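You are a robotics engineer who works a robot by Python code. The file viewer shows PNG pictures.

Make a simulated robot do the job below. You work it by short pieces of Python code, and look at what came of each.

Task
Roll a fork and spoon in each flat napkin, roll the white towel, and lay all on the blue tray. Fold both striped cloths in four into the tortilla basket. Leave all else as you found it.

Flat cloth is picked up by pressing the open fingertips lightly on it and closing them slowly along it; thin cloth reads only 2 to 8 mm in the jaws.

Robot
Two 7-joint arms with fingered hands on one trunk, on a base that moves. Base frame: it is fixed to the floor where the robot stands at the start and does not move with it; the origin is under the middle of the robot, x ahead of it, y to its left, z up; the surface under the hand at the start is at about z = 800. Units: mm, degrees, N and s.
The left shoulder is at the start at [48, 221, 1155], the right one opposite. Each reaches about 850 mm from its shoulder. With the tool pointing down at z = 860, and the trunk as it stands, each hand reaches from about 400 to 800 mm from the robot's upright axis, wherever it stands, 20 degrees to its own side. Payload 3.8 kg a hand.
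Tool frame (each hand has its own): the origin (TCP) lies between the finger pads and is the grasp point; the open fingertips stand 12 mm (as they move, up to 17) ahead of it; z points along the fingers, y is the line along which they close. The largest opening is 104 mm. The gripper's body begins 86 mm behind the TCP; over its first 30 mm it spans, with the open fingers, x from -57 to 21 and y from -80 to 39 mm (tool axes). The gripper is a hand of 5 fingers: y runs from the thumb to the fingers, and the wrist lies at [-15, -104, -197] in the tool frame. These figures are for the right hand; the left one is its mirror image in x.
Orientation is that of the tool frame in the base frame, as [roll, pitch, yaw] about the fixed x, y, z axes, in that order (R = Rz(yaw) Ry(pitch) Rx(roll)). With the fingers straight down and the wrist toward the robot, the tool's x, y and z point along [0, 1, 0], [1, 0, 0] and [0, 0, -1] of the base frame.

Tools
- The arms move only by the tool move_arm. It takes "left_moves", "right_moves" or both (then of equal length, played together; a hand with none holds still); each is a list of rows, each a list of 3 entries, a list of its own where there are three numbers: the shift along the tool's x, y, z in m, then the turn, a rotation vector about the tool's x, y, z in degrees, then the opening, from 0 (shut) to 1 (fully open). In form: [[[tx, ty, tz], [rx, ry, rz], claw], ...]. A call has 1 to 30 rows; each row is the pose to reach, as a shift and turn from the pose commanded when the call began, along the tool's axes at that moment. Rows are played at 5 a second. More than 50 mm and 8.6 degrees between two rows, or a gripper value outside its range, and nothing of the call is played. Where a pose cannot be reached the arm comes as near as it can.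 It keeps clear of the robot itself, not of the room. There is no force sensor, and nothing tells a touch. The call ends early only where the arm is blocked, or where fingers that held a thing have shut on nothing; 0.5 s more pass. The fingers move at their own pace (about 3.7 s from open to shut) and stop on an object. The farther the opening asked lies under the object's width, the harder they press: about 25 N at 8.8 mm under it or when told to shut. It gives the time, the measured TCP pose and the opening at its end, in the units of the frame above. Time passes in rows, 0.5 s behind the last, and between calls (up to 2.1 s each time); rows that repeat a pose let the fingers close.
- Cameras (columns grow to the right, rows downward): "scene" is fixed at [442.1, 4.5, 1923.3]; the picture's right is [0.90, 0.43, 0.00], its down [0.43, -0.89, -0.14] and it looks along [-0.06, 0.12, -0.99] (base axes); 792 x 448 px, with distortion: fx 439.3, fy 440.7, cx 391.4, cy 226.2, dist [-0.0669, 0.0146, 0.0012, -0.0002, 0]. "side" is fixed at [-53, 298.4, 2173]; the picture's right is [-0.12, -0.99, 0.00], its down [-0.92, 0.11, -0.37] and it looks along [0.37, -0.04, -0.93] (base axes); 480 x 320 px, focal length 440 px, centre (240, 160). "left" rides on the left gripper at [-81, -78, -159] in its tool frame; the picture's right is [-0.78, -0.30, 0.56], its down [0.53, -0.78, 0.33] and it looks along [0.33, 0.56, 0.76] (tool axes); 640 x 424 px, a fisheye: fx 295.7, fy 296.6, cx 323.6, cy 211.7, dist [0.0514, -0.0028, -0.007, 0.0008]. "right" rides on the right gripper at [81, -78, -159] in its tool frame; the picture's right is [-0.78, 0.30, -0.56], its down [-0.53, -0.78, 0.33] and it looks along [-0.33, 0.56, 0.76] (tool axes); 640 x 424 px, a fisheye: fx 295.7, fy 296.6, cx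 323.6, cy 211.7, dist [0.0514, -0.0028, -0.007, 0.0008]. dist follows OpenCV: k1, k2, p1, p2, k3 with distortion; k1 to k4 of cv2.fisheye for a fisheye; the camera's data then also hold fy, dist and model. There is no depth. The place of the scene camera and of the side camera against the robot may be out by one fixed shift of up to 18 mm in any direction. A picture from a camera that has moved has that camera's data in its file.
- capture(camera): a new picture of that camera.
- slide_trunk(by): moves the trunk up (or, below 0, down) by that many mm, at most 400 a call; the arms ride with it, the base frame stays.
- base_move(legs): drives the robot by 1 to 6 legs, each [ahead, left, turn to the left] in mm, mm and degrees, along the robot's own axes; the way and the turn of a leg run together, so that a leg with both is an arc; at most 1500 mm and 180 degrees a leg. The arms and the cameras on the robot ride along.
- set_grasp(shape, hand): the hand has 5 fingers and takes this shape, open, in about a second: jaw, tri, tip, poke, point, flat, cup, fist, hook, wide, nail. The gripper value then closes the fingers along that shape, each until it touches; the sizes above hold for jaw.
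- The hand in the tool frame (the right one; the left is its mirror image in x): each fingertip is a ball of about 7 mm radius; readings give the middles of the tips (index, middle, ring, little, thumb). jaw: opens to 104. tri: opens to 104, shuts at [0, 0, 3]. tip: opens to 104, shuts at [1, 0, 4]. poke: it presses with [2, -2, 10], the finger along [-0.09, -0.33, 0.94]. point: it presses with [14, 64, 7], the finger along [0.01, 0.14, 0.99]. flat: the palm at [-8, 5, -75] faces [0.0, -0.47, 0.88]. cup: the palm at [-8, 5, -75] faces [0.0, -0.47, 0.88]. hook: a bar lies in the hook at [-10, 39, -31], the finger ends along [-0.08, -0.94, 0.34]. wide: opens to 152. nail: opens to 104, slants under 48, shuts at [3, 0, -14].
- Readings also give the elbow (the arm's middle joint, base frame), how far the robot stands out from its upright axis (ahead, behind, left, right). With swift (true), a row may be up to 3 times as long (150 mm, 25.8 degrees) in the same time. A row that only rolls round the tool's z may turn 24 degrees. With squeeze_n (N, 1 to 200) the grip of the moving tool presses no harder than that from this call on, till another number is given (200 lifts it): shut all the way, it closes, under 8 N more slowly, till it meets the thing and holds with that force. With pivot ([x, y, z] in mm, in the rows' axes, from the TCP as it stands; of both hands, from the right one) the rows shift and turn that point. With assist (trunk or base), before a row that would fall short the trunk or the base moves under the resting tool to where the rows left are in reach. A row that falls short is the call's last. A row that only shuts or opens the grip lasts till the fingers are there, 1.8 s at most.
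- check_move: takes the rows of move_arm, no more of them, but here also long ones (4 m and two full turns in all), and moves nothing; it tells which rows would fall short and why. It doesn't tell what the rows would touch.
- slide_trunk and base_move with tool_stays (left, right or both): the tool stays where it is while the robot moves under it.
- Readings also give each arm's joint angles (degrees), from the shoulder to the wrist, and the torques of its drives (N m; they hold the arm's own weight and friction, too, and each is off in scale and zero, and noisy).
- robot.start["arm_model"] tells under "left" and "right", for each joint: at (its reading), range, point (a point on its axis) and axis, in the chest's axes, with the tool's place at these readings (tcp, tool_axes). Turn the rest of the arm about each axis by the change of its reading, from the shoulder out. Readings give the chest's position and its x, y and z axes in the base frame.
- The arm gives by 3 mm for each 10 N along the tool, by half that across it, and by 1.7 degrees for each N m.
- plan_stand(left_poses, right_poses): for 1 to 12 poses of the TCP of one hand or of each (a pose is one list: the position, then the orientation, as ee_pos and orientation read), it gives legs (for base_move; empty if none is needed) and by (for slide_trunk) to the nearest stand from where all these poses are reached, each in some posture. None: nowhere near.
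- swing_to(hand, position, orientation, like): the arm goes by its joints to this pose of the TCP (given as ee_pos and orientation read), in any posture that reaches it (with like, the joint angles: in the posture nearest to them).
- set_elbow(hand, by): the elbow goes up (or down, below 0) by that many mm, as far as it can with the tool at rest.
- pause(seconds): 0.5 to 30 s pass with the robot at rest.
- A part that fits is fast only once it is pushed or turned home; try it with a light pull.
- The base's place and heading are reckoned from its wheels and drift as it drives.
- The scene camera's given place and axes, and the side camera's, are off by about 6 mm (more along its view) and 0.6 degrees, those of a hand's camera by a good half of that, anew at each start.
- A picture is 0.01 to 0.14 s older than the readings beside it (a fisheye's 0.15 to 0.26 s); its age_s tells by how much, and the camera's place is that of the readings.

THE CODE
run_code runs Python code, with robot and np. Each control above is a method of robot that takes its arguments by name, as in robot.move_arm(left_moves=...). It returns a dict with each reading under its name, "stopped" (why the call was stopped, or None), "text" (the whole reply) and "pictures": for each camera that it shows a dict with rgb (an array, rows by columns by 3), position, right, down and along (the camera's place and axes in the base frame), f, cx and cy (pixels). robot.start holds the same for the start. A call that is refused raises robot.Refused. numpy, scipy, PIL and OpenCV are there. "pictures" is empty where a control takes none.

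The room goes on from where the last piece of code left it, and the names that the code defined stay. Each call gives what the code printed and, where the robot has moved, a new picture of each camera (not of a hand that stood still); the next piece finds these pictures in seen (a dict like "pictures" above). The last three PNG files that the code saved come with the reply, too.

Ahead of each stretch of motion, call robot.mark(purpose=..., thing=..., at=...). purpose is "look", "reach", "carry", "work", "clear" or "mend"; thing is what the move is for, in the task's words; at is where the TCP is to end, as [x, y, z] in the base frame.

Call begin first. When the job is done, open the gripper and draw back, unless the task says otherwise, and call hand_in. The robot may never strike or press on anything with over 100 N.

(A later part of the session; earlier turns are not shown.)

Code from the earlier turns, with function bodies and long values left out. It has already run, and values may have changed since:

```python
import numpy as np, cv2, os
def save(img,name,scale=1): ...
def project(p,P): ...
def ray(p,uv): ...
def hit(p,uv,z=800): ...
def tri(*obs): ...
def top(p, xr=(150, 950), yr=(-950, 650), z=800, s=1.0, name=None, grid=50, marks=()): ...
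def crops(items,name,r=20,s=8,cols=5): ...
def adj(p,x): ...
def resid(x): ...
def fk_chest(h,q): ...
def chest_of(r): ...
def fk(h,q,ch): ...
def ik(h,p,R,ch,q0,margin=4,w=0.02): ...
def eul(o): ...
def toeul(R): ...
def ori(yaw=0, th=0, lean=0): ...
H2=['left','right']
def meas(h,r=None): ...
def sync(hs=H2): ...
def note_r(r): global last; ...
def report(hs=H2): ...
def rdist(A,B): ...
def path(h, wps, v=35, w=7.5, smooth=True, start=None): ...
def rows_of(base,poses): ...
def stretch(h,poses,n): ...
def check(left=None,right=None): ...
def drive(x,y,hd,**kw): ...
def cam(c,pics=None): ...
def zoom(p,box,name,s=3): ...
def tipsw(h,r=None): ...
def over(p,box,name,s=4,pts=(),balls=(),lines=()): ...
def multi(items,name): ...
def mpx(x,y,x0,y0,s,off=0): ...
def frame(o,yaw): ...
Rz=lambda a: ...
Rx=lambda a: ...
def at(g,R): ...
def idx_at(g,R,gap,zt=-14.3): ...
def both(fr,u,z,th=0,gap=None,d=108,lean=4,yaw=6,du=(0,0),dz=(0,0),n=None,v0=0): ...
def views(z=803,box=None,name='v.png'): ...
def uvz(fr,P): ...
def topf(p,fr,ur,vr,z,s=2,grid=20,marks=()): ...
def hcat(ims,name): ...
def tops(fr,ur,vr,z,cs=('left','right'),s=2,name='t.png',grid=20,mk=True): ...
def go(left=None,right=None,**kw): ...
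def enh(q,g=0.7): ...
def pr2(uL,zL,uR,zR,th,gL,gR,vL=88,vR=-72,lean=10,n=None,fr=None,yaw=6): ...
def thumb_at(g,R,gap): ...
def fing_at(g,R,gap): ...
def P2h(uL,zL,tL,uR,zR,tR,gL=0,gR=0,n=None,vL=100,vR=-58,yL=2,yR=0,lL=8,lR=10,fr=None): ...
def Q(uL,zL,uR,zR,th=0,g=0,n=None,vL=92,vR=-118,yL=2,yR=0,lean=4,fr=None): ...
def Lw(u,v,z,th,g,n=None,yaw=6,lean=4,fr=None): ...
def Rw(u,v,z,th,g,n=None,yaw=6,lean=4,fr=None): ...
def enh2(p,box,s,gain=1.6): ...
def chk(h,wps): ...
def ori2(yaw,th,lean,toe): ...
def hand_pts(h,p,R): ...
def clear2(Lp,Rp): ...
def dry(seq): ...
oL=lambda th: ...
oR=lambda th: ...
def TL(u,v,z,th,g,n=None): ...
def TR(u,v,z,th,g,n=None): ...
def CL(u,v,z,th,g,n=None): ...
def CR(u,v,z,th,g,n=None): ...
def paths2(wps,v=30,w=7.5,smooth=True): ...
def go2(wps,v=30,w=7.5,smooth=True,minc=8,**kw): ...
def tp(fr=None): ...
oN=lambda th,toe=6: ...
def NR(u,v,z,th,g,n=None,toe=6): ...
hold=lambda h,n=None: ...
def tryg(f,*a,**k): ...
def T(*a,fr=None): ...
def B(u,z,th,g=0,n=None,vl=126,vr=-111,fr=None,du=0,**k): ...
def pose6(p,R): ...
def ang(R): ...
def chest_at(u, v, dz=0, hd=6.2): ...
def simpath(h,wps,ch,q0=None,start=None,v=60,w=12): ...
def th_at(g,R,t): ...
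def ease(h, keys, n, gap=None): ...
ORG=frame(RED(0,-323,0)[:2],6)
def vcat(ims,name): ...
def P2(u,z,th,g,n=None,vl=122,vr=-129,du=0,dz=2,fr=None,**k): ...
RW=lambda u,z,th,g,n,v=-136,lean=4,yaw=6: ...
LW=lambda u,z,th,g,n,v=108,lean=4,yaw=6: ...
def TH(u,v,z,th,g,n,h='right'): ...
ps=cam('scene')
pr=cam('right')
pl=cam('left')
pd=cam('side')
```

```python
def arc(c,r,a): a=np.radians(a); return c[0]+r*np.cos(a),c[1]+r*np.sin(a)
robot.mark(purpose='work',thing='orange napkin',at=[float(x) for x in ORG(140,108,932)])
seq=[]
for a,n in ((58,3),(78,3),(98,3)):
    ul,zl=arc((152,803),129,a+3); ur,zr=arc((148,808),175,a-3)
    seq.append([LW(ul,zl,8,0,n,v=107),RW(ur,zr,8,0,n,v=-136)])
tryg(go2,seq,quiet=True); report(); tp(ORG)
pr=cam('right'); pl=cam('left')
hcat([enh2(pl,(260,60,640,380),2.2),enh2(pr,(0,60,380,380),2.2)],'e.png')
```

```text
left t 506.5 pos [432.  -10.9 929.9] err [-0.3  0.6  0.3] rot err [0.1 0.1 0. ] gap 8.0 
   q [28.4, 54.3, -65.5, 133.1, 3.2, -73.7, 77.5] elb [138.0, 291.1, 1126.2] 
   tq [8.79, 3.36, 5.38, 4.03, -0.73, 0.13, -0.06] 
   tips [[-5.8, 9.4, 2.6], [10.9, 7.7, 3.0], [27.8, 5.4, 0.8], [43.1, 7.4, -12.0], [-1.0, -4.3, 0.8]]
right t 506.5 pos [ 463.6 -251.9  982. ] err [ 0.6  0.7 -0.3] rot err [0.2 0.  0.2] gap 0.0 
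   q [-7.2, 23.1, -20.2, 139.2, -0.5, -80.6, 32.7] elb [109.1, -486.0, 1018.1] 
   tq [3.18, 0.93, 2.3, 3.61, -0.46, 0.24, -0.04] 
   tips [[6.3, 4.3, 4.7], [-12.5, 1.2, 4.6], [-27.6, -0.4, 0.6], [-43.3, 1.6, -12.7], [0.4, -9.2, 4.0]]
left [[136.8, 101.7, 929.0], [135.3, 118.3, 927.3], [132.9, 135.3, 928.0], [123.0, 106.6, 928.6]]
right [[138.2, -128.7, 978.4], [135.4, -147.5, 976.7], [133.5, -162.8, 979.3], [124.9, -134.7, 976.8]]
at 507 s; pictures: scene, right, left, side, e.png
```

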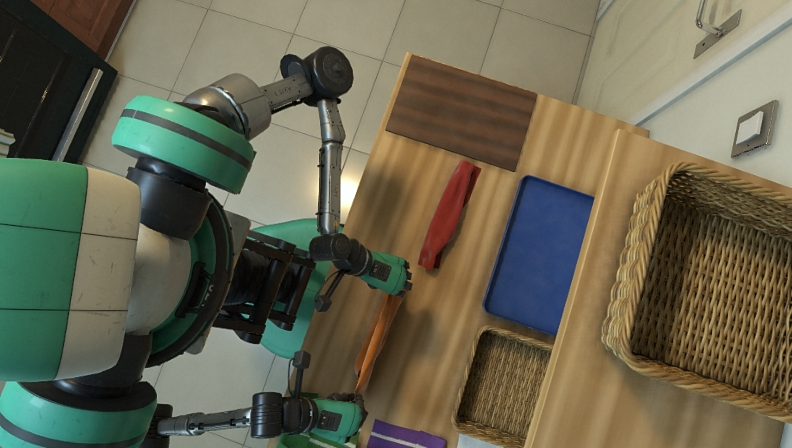

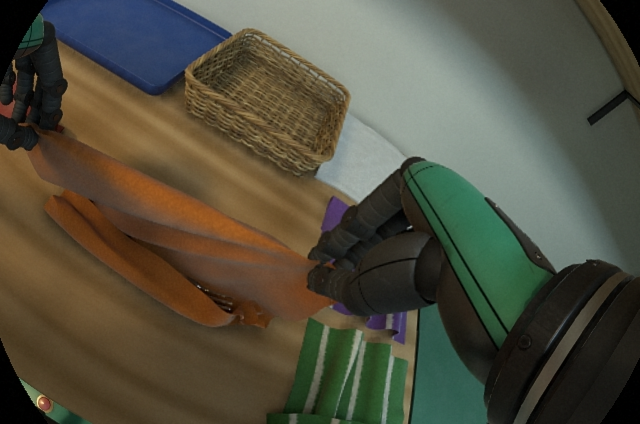

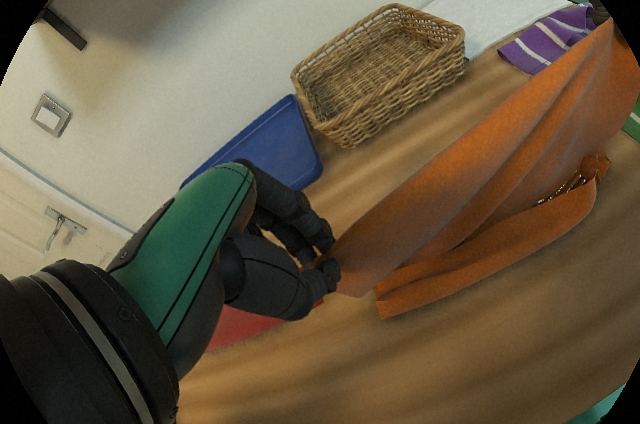

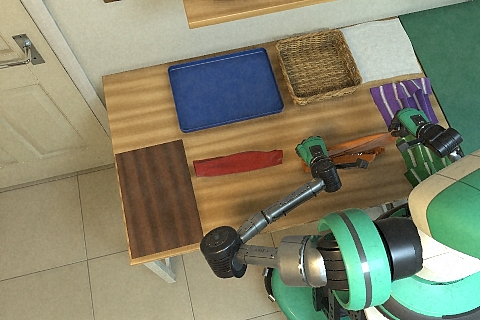

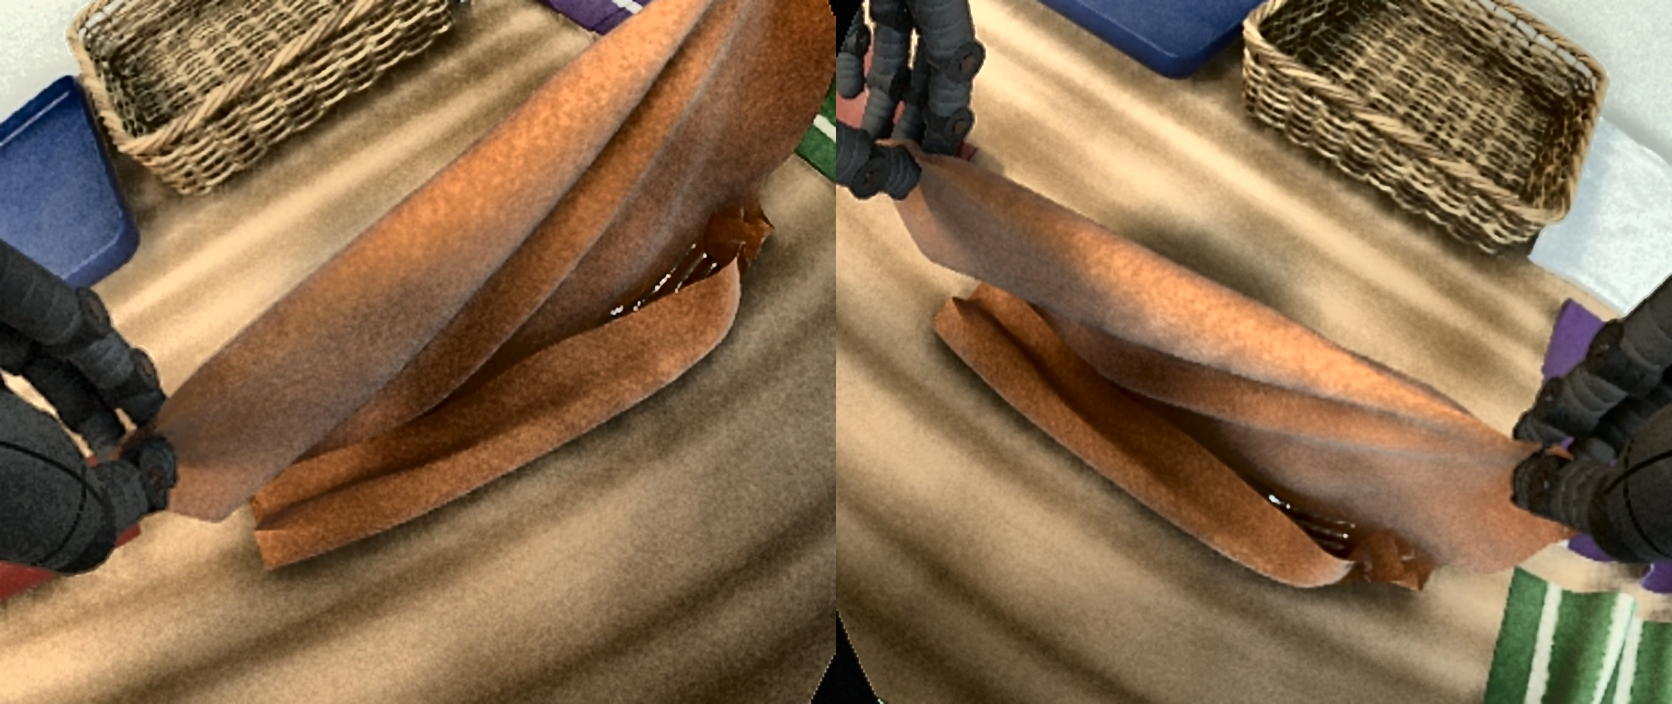

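```python
ps=cam('scene'); pd=cam('side')
vcat([topf(pl,ORG,(60,220),(-180,180),812,3.2,10),topf(pr,ORG,(60,220),(-180,180),814,3.2,10)],'t.png')
hcat([topf(ps,ORG,(60,220),(-180,180),812,2.2,20),topf(pd,ORG,(60,220),(-180,180),812,2.2,20)],'t2.png')
```

```text
at 507 s; pictures: t.png, t2.png
```

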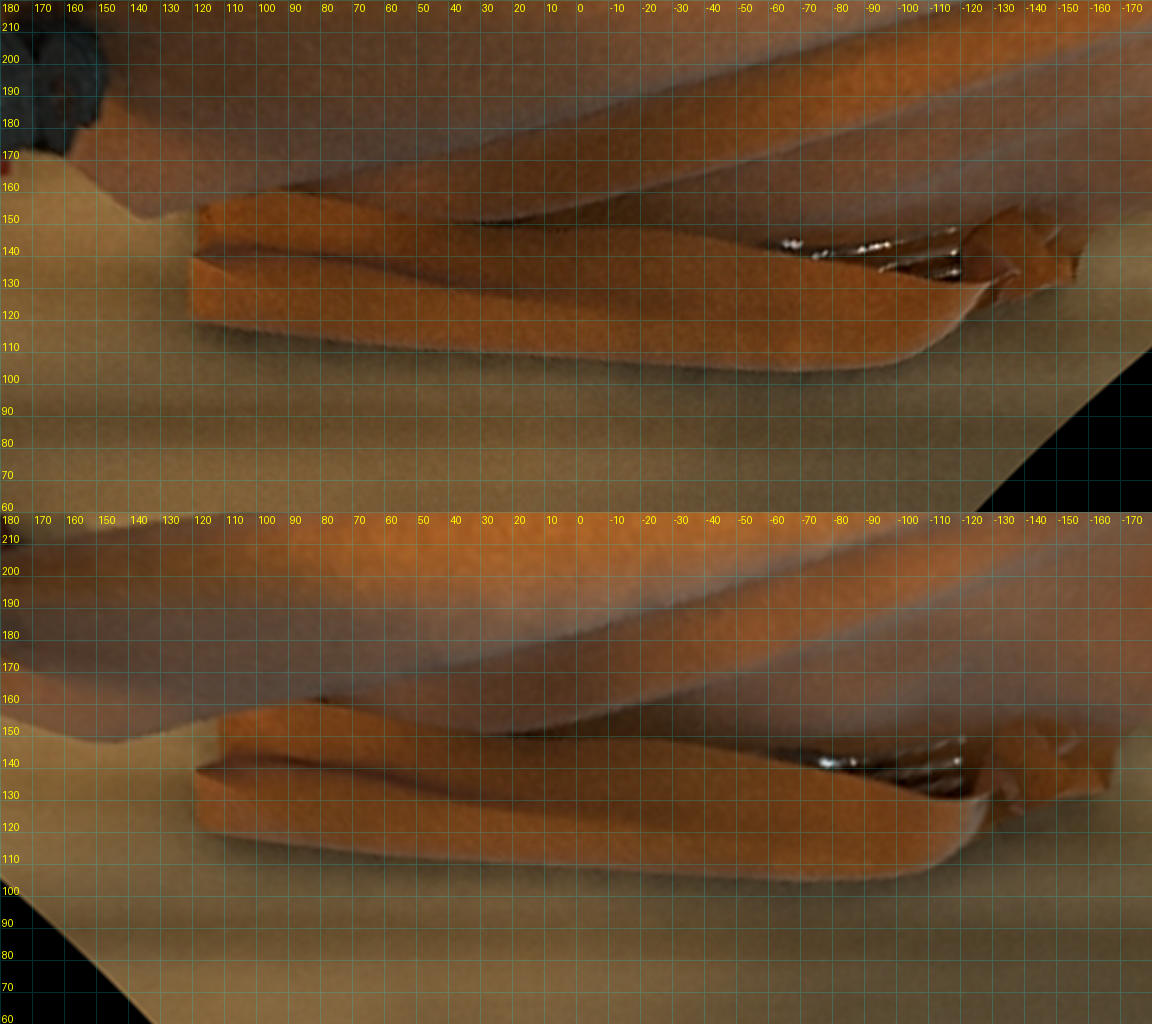

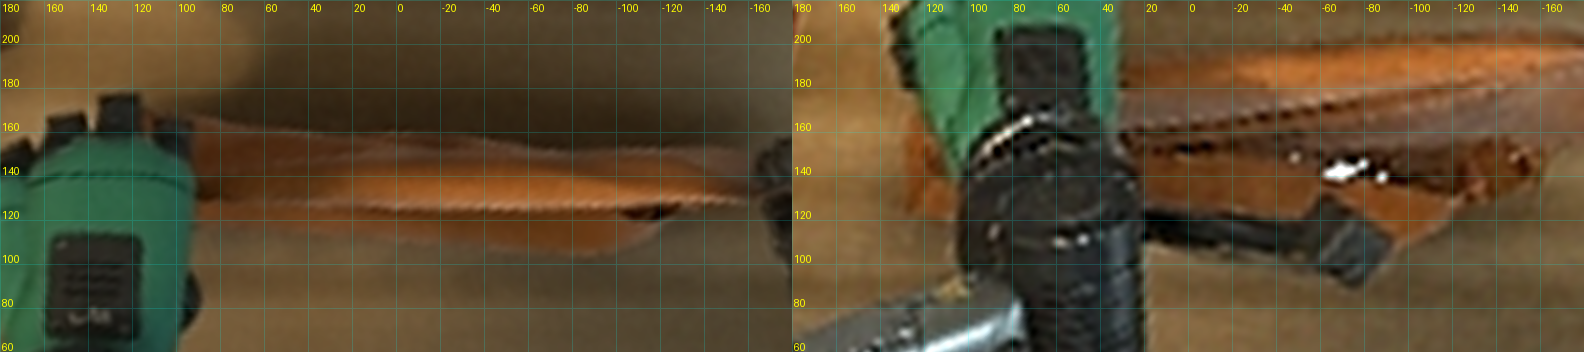

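```python
robot.mark(purpose='work',thing='orange napkin',at=[float(x) for x in ORG(16,107,832)])
seq=[[LW(118,947,8,0,3,v=108),RW(118,980,8,0,3,v=-137)],
     [LW(56,910,8,0,4,v=108),RW(38,936,8,0,4,v=-138)],
     [LW(26,866,6,0,3,v=108),RW(4,884,6,0,3,v=-138)],
     [LW(16,826,4,0,3,v=108),RW(-8,832,4,0,3,v=-138)]]
tryg(go2,seq,quiet=True); report(); tp(ORG)
pr=cam('right'); pl=cam('left'); ps=cam('scene')
M=np.vstack([uvz(ORG,tipsw(h)[[0,1,2,4]]) for h in H2])
hcat([topf(ps,ORG,(-20,220),(-180,180),815,3,20)],'t2.png')
hcat([enh2(pl,(260,0,640,340),2.2),enh2(pr,(0,0,380,340),2.2)],'e.png')
```

```text
right hand would fall short: row 5, 6, 7, 8, 9, 10 (row 5: joint 4 at its end (1 is at the shoulder); short by 18.0 mm and 0.0 degrees; another posture of the arm reaches the last pose; with assist the robot looks for a place from which the rows are in reach)
left fingertips at the last pose, as now bent (base frame): [[331.0, -27.0, 825.0], [328.0, -10.0, 824.0], [323.0, 7.0, 824.0], [323.0, 23.0, 836.0], [317.0, -23.0, 826.0]]
right fingertips at the last pose, as now bent (base frame): [[327.0, -262.0, 828.0], [326.0, -280.0, 827.0], [325.0, -297.0, 831.0], [329.0, -312.0, 843.0], [314.0, -270.0, 828.0]]
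EXC not in reach; nothing moved
left t 506.5 pos [432.  -10.9 929.9] err [-0.3  0.6  0.3] rot err [0.1 0.1 0. ] gap 8.0 
   q [28.4, 54.3, -65.5, 133.1, 3.2, -73.7, 77.5] elb [138.0, 291.1, 1126.2] 
   tq [8.79, 3.36, 5.38, 4.03, -0.73, 0.13, -0.06] 
   tips [[-5.8, 9.4, 2.6], [10.9, 7.7, 3.0], [27.8, 5.4, 0.8], [43.1, 7.4, -12.0], [-1.0, -4.3, 0.8]]
right t 506.5 pos [ 463.6 -251.9  982. ] err [ 0.6  0.7 -0.3] rot err [0.2 0.  0.2] gap 0.0 
   q [-7.2, 23.1, -20.2, 139.2, -0.5, -80.6, 32.7] elb [109.1, -486.0, 1018.1] 
   tq [3.18, 0.93, 2.3, 3.61, -0.46, 0.24, -0.04] 
   tips [[6.3, 4.3, 4.7], [-12.5, 1.2, 4.6], [-27.6, -0.4, 0.6], [-43.3, 1.6, -12.7], [0.4, -9.2, 4.0]]
left [[136.8, 101.7, 929.0], [135.3, 118.3, 927.3], [132.9, 135.3, 928.0], [123.0, 106.6, 928.6]]
right [[138.2, -128.7, 978.4], [135.4, -147.5, 976.7], [133.5, -162.8, 979.3], [124.9, -134.7, 976.8]]
at 507 s; pictures: scene, side, t2.png, e.png
```

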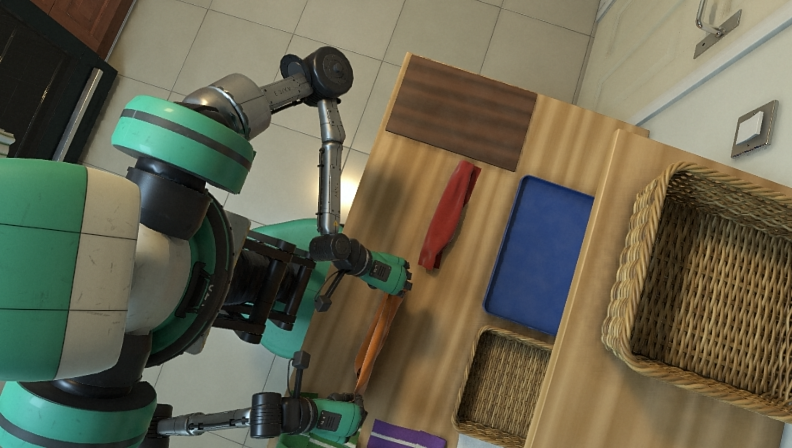

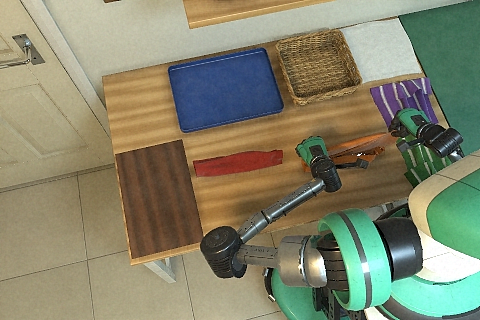

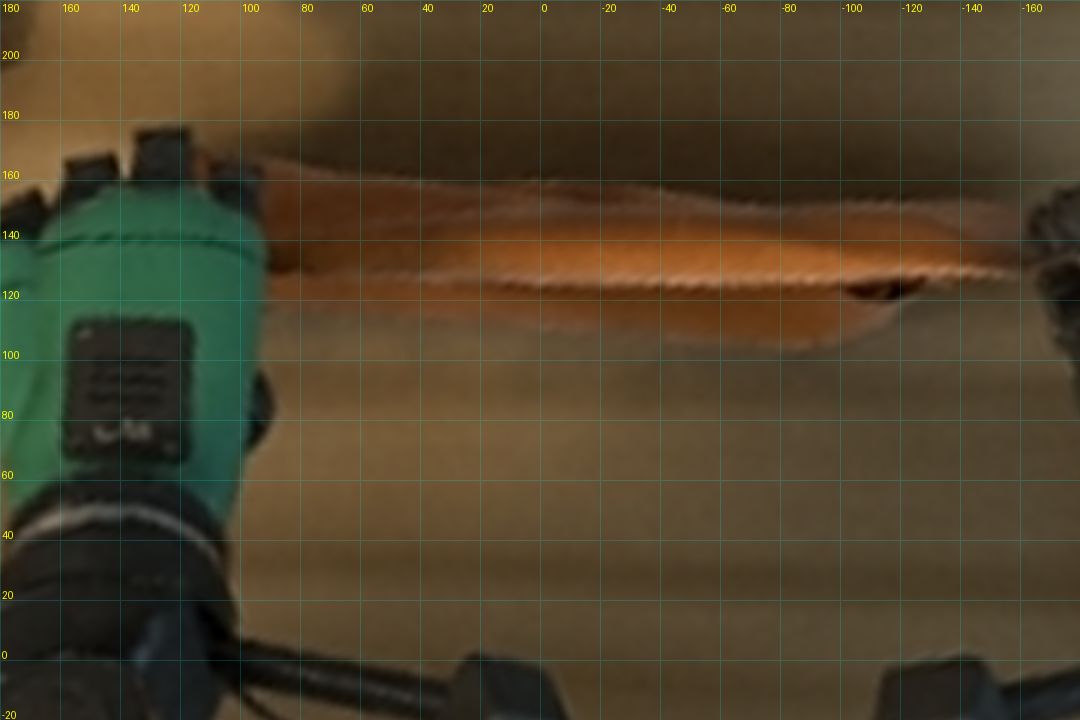

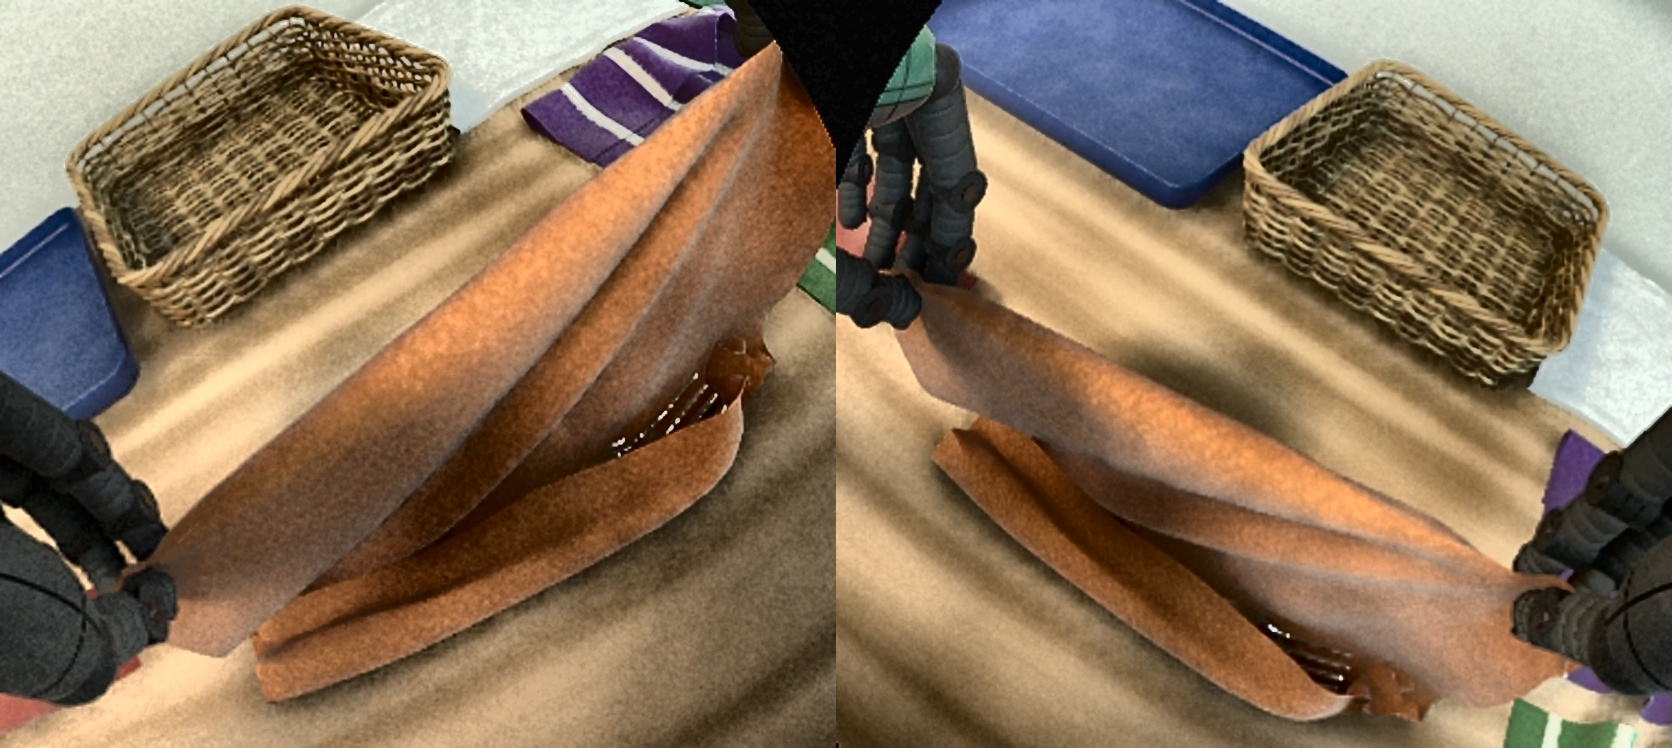

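```python
robot.mark(purpose='work',thing='orange napkin',at=[float(x) for x in ORG(16,107,832)])
seq=[[LW(120,946,4,0,3,v=108),RW(122,978,2,0,3,v=-137)],
     [LW(84,912,0,0,3,v=108),RW(84,934,-4,0,3,v=-139)],
     [LW(44,864,0,0,3,v=108),RW(32,876,-4,0,3,v=-139)],
     [LW(17,824,4,0,3,v=108),RW(-8,830,3,0,3,v=-139)]]
if tryg(go2,seq,quiet=True):
    report(); tp(ORG)
    pr=cam('right'); pl=cam('left'); ps=cam('scene')
    hcat([topf(ps,ORG,(-20,220),(-180,180),815,3,20)],'t2.png')
    hcat([enh2(pl,(260,0,640,340),2.2),enh2(pr,(0,0,380,340),2.2)],'e.png')
```

```text
left t 510.7 pos [322.6 -21.4 824.7] err [0.2 0.6 0.7] rot err [-0.1 -0.  -0.2] gap 7.6 
   q [13.0, 55.5, -76.2, 129.9, -18.6, -68.6, 90.0] elb [85.1, 288.0, 1108.1] 
   tq [5.24, 4.69, 3.23, 5.11, -0.79, -0.21, -0.05] 
   tips [[-5.8, 9.4, 2.6], [10.9, 7.7, 3.0], [27.8, 5.4, 0.8], [43.1, 7.4, -12.0], [-1.0, -4.3, 0.8]]
right t 510.7 pos [ 323.2 -269.6  830.6] err [-0.1  0.7  0.6] rot err [0.1 0.3 0.2] gap 0.0 
   q [-40.9, 28.2, -22.8, 134.3, -20.6, -51.8, 45.8] elb [-31.0, -524.1, 1079.0] 
   tq [-2.4, 1.74, 0.5, 4.44, -0.55, 0.07, -0.03] 
   tips [[6.3, 4.3, 4.7], [-12.5, 1.2, 4.6], [-27.6, -0.4, 0.6], [-43.3, 1.6, -12.7], [0.4, -9.2, 4.0]]
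left [[26.8, 102.6, 823.2], [25.3, 119.2, 821.5], [23.0, 136.3, 822.3], [13.0, 107.6, 823.7]]
right [[-3.6, -131.6, 826.6], [-6.6, -150.4, 825.2], [-8.2, -165.8, 828.0], [-17.1, -137.6, 826.2]]
at 511 s; pictures: scene, right, left, side, t2.png, e.png
```

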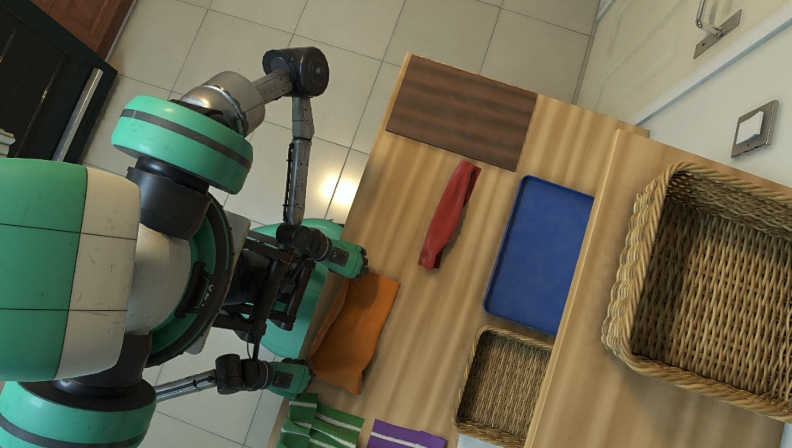

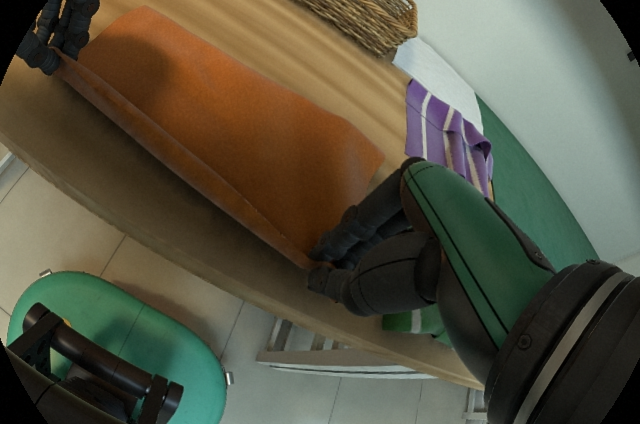

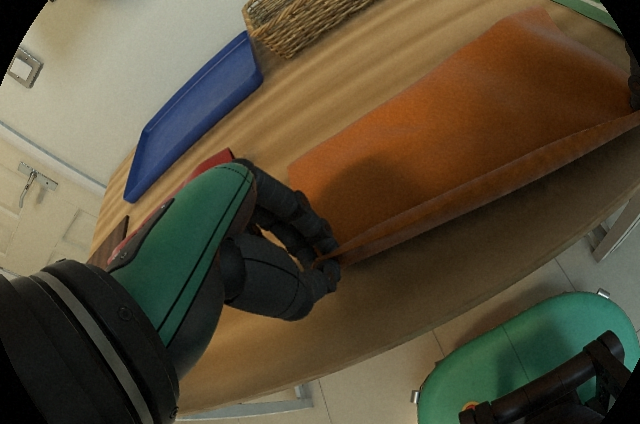

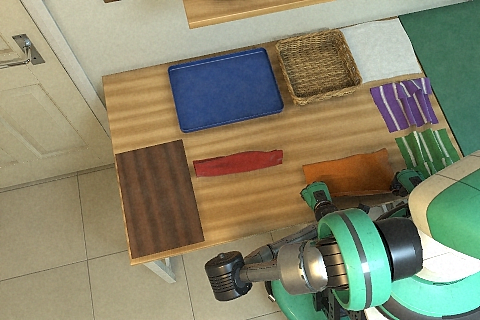

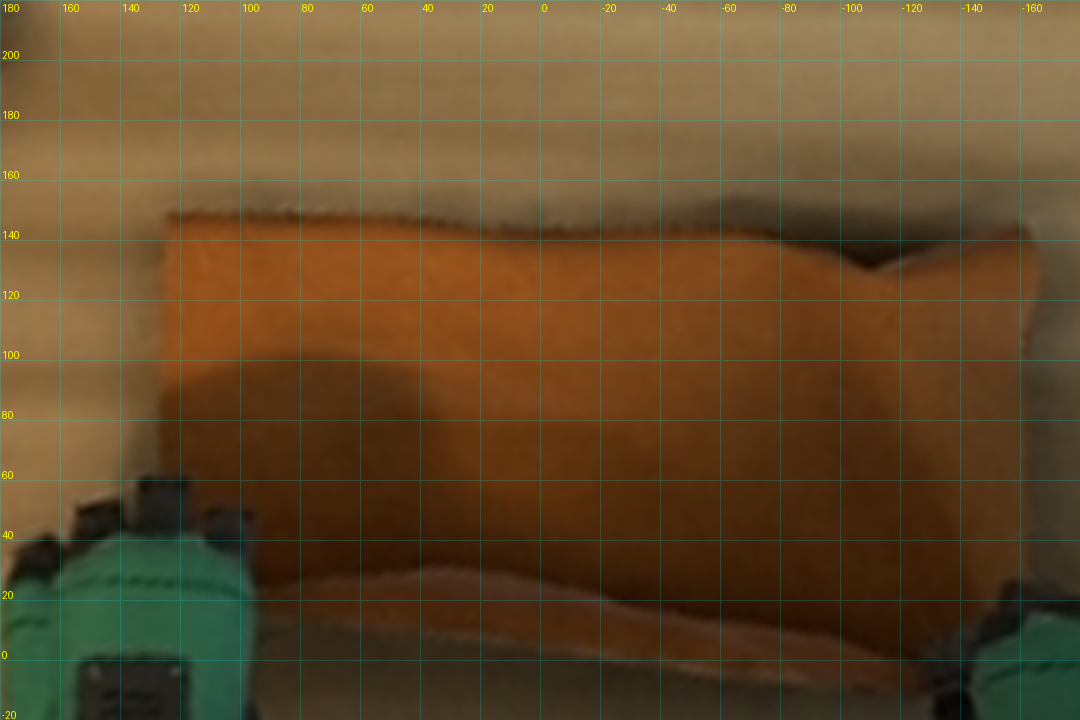

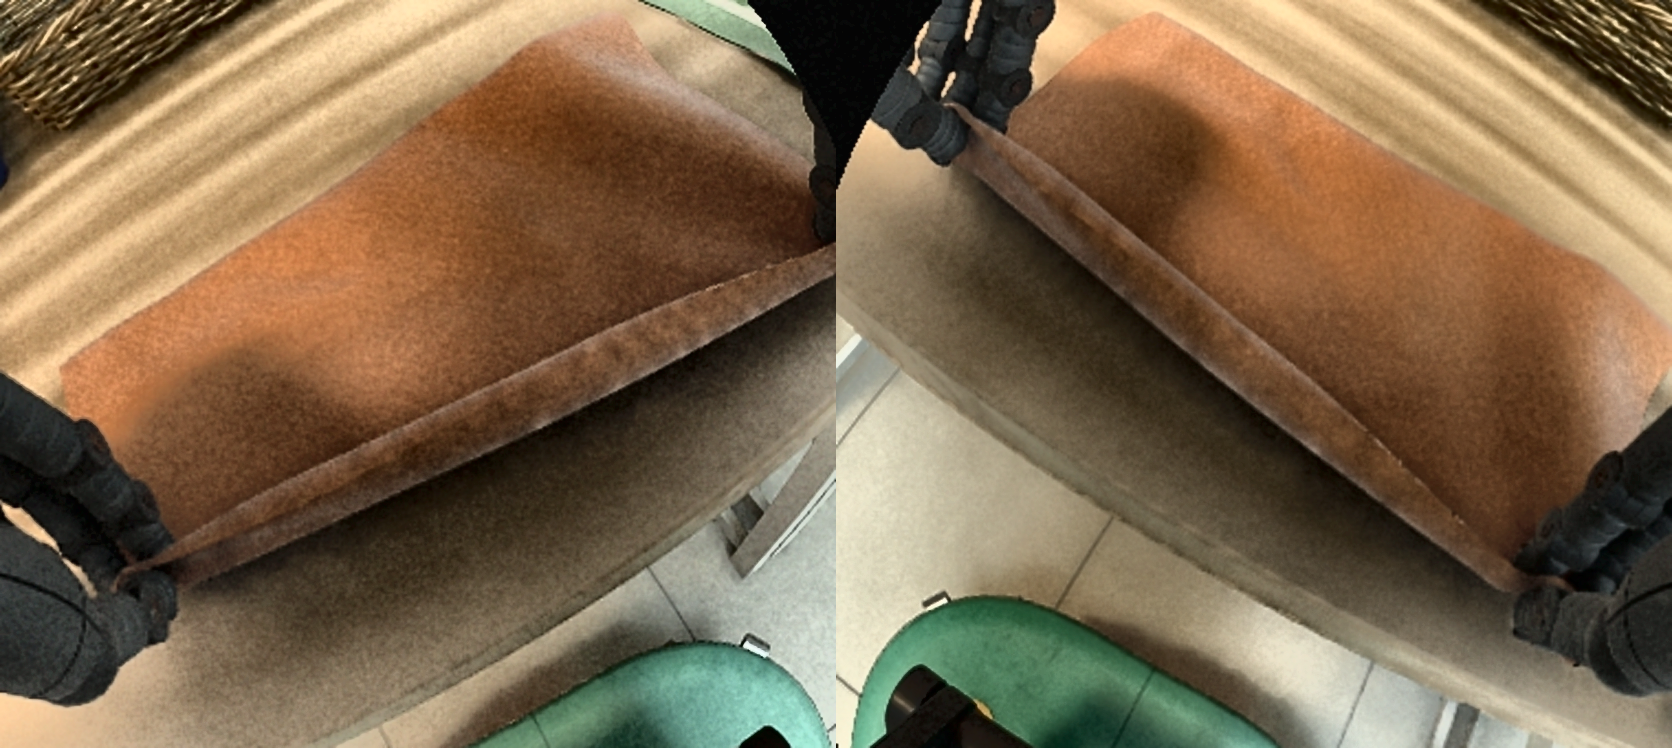

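```python
robot.mark(purpose='reach',thing='orange napkin',at=[float(x) for x in ORG(122,99,850)])
seq=[[LW(10,822,4,16,3,v=108),RW(-14,826,3,16,3,v=-139)],
     [LW(-2,826,4,20,2,v=108),RW(-20,830,2,20,2,v=-139)],
     [LW(6,858,2,28,2,v=106),RW(-4,858,-2,28,2,v=-139)],
     [LW(70,868,3,44,3,v=102),RW(64,870,2,44,3,v=-138)],
     [LW(122,852,4,54,3,v=99),RW(122,854,4,54,3,v=-138)]]
if tryg(go2,seq,quiet=True):
    report(); tp(ORG)
    pr=cam('right'); pl=cam('left'); ps=cam('scene')
    M=np.vstack([uvz(ORG,tipsw(h)[[0,1,2,4]]) for h in H2])
    vcat([topf(pl,ORG,(-20,180),(-190,170),810,2.8,10,M),topf(pr,ORG,(-20,180),(-190,170),812,2.8,10,M)],'t.png')
    hcat([enh2(pl,(260,60,640,424),2.1),enh2(pr,(0,60,380,424),2.1)],'e.png')
```

```text
left t 513.9 pos [428.1 -19.5 853.5] err [0.4 0.5 1.5] rot err [-0.   0.1 -0.1] gap 52.4 
   q [25.6, 49.2, -69.6, 121.6, -0.2, -67.1, 79.1] elb [138.1, 272.0, 1103.1] 
   tq [7.93, 3.88, 4.75, 4.84, -0.86, 0.11, 0.04] 
   tips [[-5.6, 33.7, 3.6], [10.5, 33.7, 4.6], [28.2, 35.4, -0.8], [42.9, 35.2, -11.8], [-0.3, -34.9, 3.5]]
right t 513.9 pos [ 452.7 -255.2  854.2] err [0.2 0.5 0.2] rot err [0.1 0.2 0.2] gap 52.1 
   q [-14.6, 23.7, -22.7, 123.3, -4.6, -61.9, 36.2] elb [73.8, -491.2, 1023.1] 
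   tq [1.51, 1.88, 2.1, 4.76, -0.58, 0.31, 0.04] 
   tips [[5.2, 34.0, 3.3], [-11.1, 33.9, 3.3], [-27.8, 34.4, 0.2], [-43.2, 36.3, -11.9], [-1.0, -33.4, 3.8]]
left [[156.2, 93.6, 852.6], [156.4, 109.6, 850.5], [157.9, 127.6, 854.7], [87.8, 99.0, 847.7]]
right [[156.3, -131.9, 853.5], [156.4, -148.2, 852.4], [156.8, -165.1, 854.3], [89.2, -138.4, 848.1]]
at 514 s; pictures: scene, right, left, side, t.png, e.png
```

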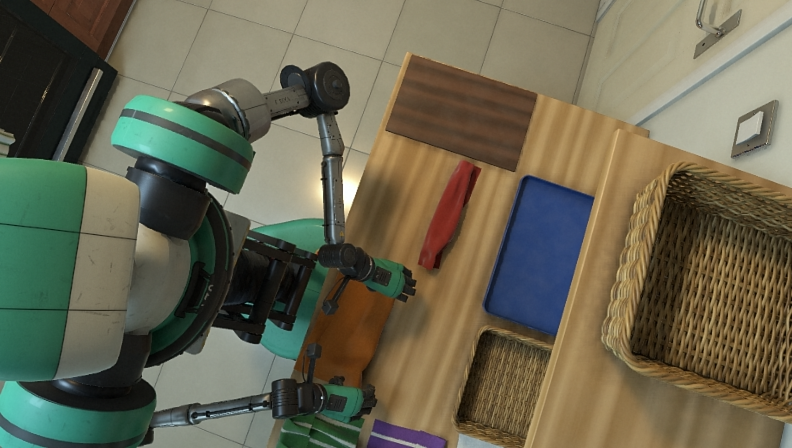

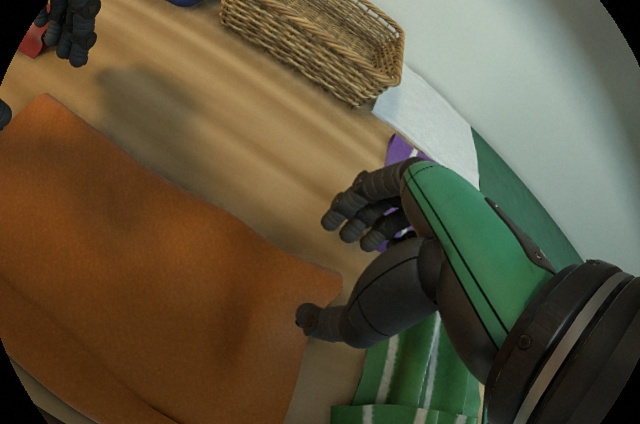

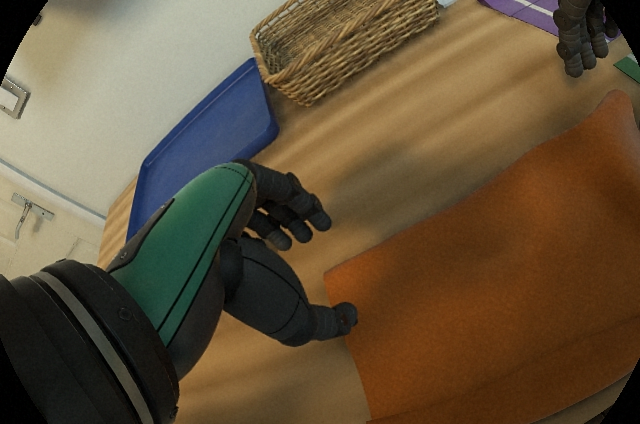

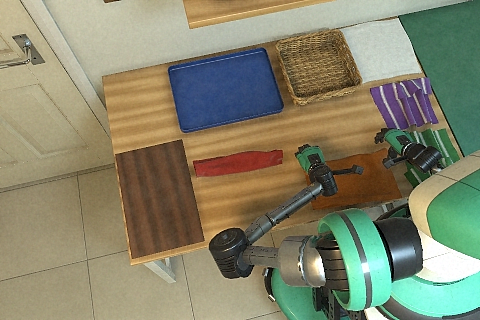

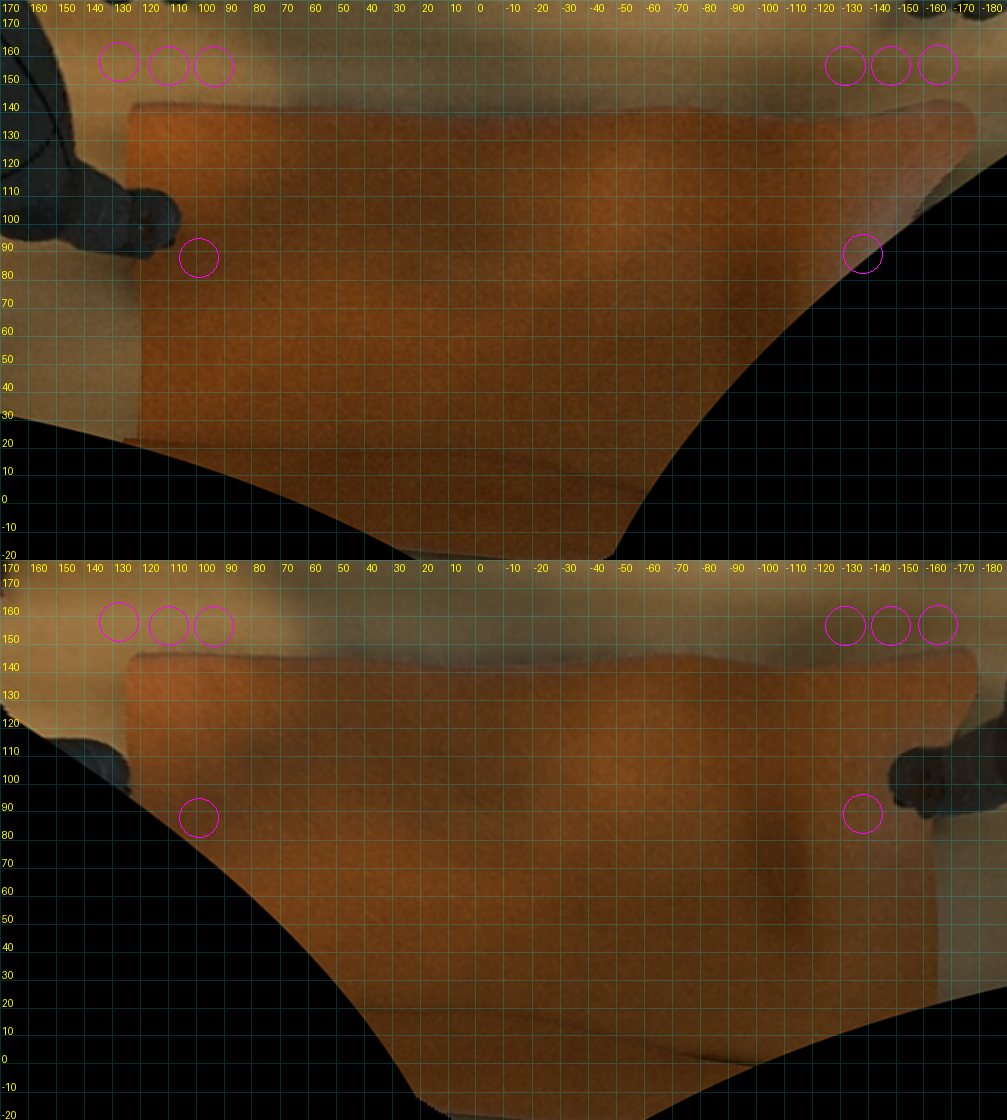

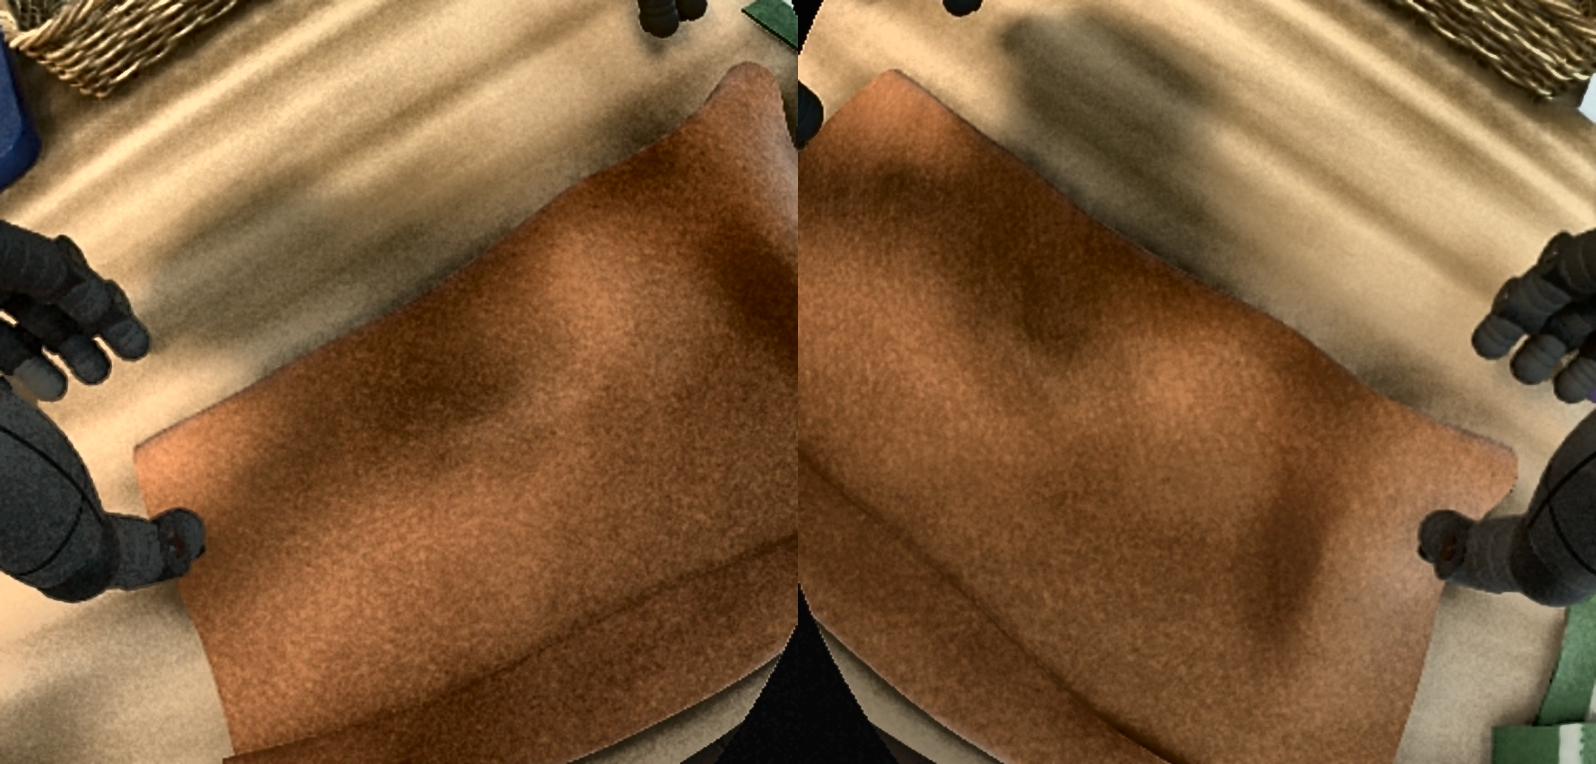

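```python
robot.mark(purpose='reach',thing='orange napkin',at=[float(x) for x in ORG(123,97,811.5)])
def Q(u,z,th,g,n,vl=97,vr=-140,du=0,dz=2): return [LW(u+du,z,th,g,n,v=vl),RW(u-du,z+dz,th,g,n,v=vr)]
tryg(go2,[Q(123,830,2,52,2),Q(123,811.5,1,52,3)],squeeze_n=5,quiet=True)
tryg(go2,[Q(120,811.5,3,0,13),Q(120,811.5,3,0,4)],squeeze_n=5,quiet=True,smooth=False); report(); tp(ORG)
robot.mark(purpose='work',thing='orange napkin',at=[float(x) for x in ORG(130,97,845)])
tryg(go2,[Q(120,813,3,0,4),Q(128,845,4,0,4,vl=98,vr=-141)],squeeze_n=9,quiet=True); report()
```

```text
left t 519.2 pos [426.2 -21.8 812.4] err [0.2 0.4 0.9] rot err [-0.1 -0.  -0.1] gap 11.0 
   q [23.1, 46.3, -70.5, 114.8, -3.5, -62.6, 80.3] elb [134.0, 260.0, 1089.0] 
   tq [8.27, 3.14, 4.53, 4.63, -0.57, 0.06, -0.04] 
   tips [[-5.8, 10.2, 3.4], [10.8, 12.8, 3.6], [29.3, 7.9, 0.7], [42.7, 10.2, -12.3], [-1.2, -9.4, 1.8]]
right t 519.2 pos [ 450.3 -257.4  813.9] err [-0.4  0.5  0.4] rot err [0.1 0.1 0.2] gap 17.5 
   q [-15.2, 22.8, -23.3, 116.8, -5.8, -56.1, 36.8] elb [70.0, -486.9, 1021.9] 
   tq [1.84, 1.61, 1.86, 4.58, -0.49, 0.23, -0.02] 
   tips [[5.3, 13.9, 2.2], [-10.5, 14.6, 3.7], [-27.7, 12.2, 0.8], [-42.4, 13.1, -12.2], [0.6, -9.8, 0.1]]
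left [[130.6, 91.3, 810.0], [133.3, 107.9, 808.7], [128.4, 126.6, 810.0], [111.0, 96.1, 810.2]]
right [[133.6, -133.9, 812.8], [134.5, -149.6, 810.2], [132.0, -167.0, 811.7], [109.8, -138.9, 813.3]]
left t 521.3 pos [433.4 -19.7 846.1] err [-0.4  0.7  1.1] rot err [ 0.2  0.1 -0.2] gap 3.8 
   q [25.7, 48.2, -69.7, 119.7, -0.5, -66.2, 78.8] elb [140.0, 268.9, 1099.9] 
   tq [9.31, 3.89, 5.18, 4.75, -0.79, -0.1, -0.06] 
   tips [[-5.9, 7.7, 4.1], [10.9, 9.2, 2.5], [28.5, 3.6, 0.4], [43.3, 5.7, -12.3], [-0.5, -5.5, 2.0]]
right t 521.3 pos [ 458.8 -257.7  847. ] err [-0.   0.4 -0. ] rot err [-0.1 -0.   0.2] gap 5.3 
   q [-14.0, 23.4, -22.3, 121.5, -4.4, -60.5, 35.6] elb [76.9, -489.9, 1022.1] 
   tq [2.75, 1.29, 2.27, 4.67, -0.66, 0.17, 0.0] 
   tips [[6.4, 8.6, 2.8], [-11.1, 9.4, 2.9], [-27.7, 5.0, 0.2], [-42.9, 7.0, -11.9], [1.0, -4.1, 1.5]]
at 521 s; pictures: scene, right, left, side
```

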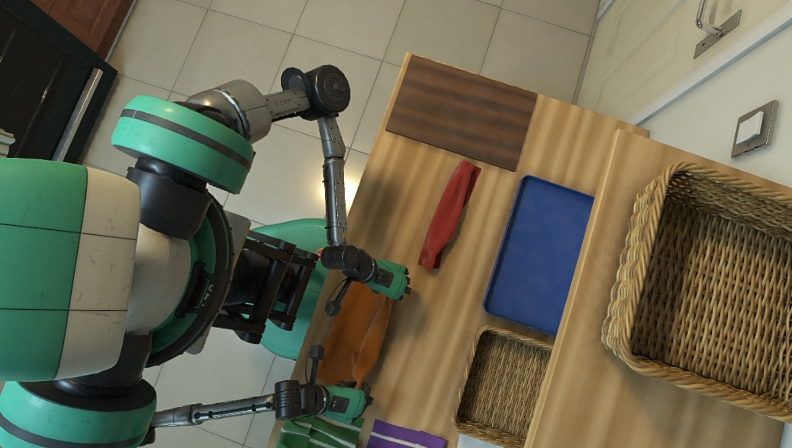

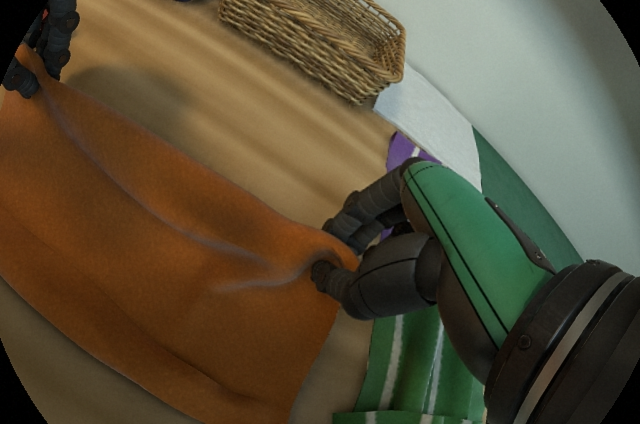

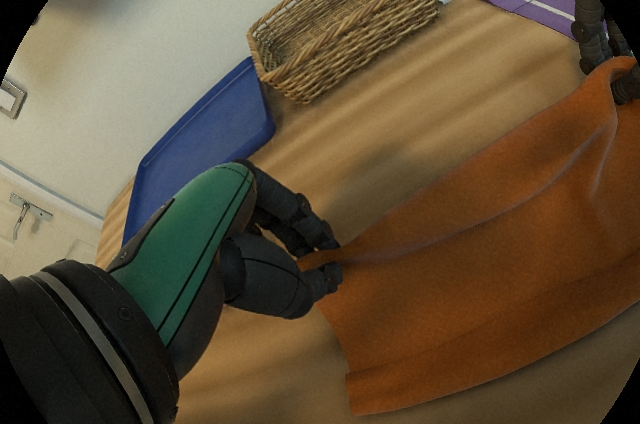

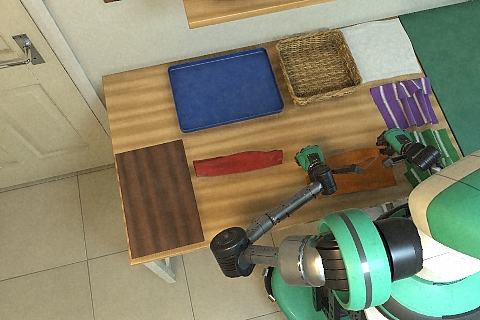

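```python
pr=cam('right'); pl=cam('left'); ps=cam('scene'); pd=cam('side')
hcat([enh2(pl,(260,20,640,424),2.1),enh2(pr,(0,20,380,424),2.1)],'e.png')
hcat([enh2(ps,(300,260,420,410),6),enh2(pd,(290,130,420,220),7)],'e2.png')
```

```text
at 521 s; pictures: e.png, e2.png
```

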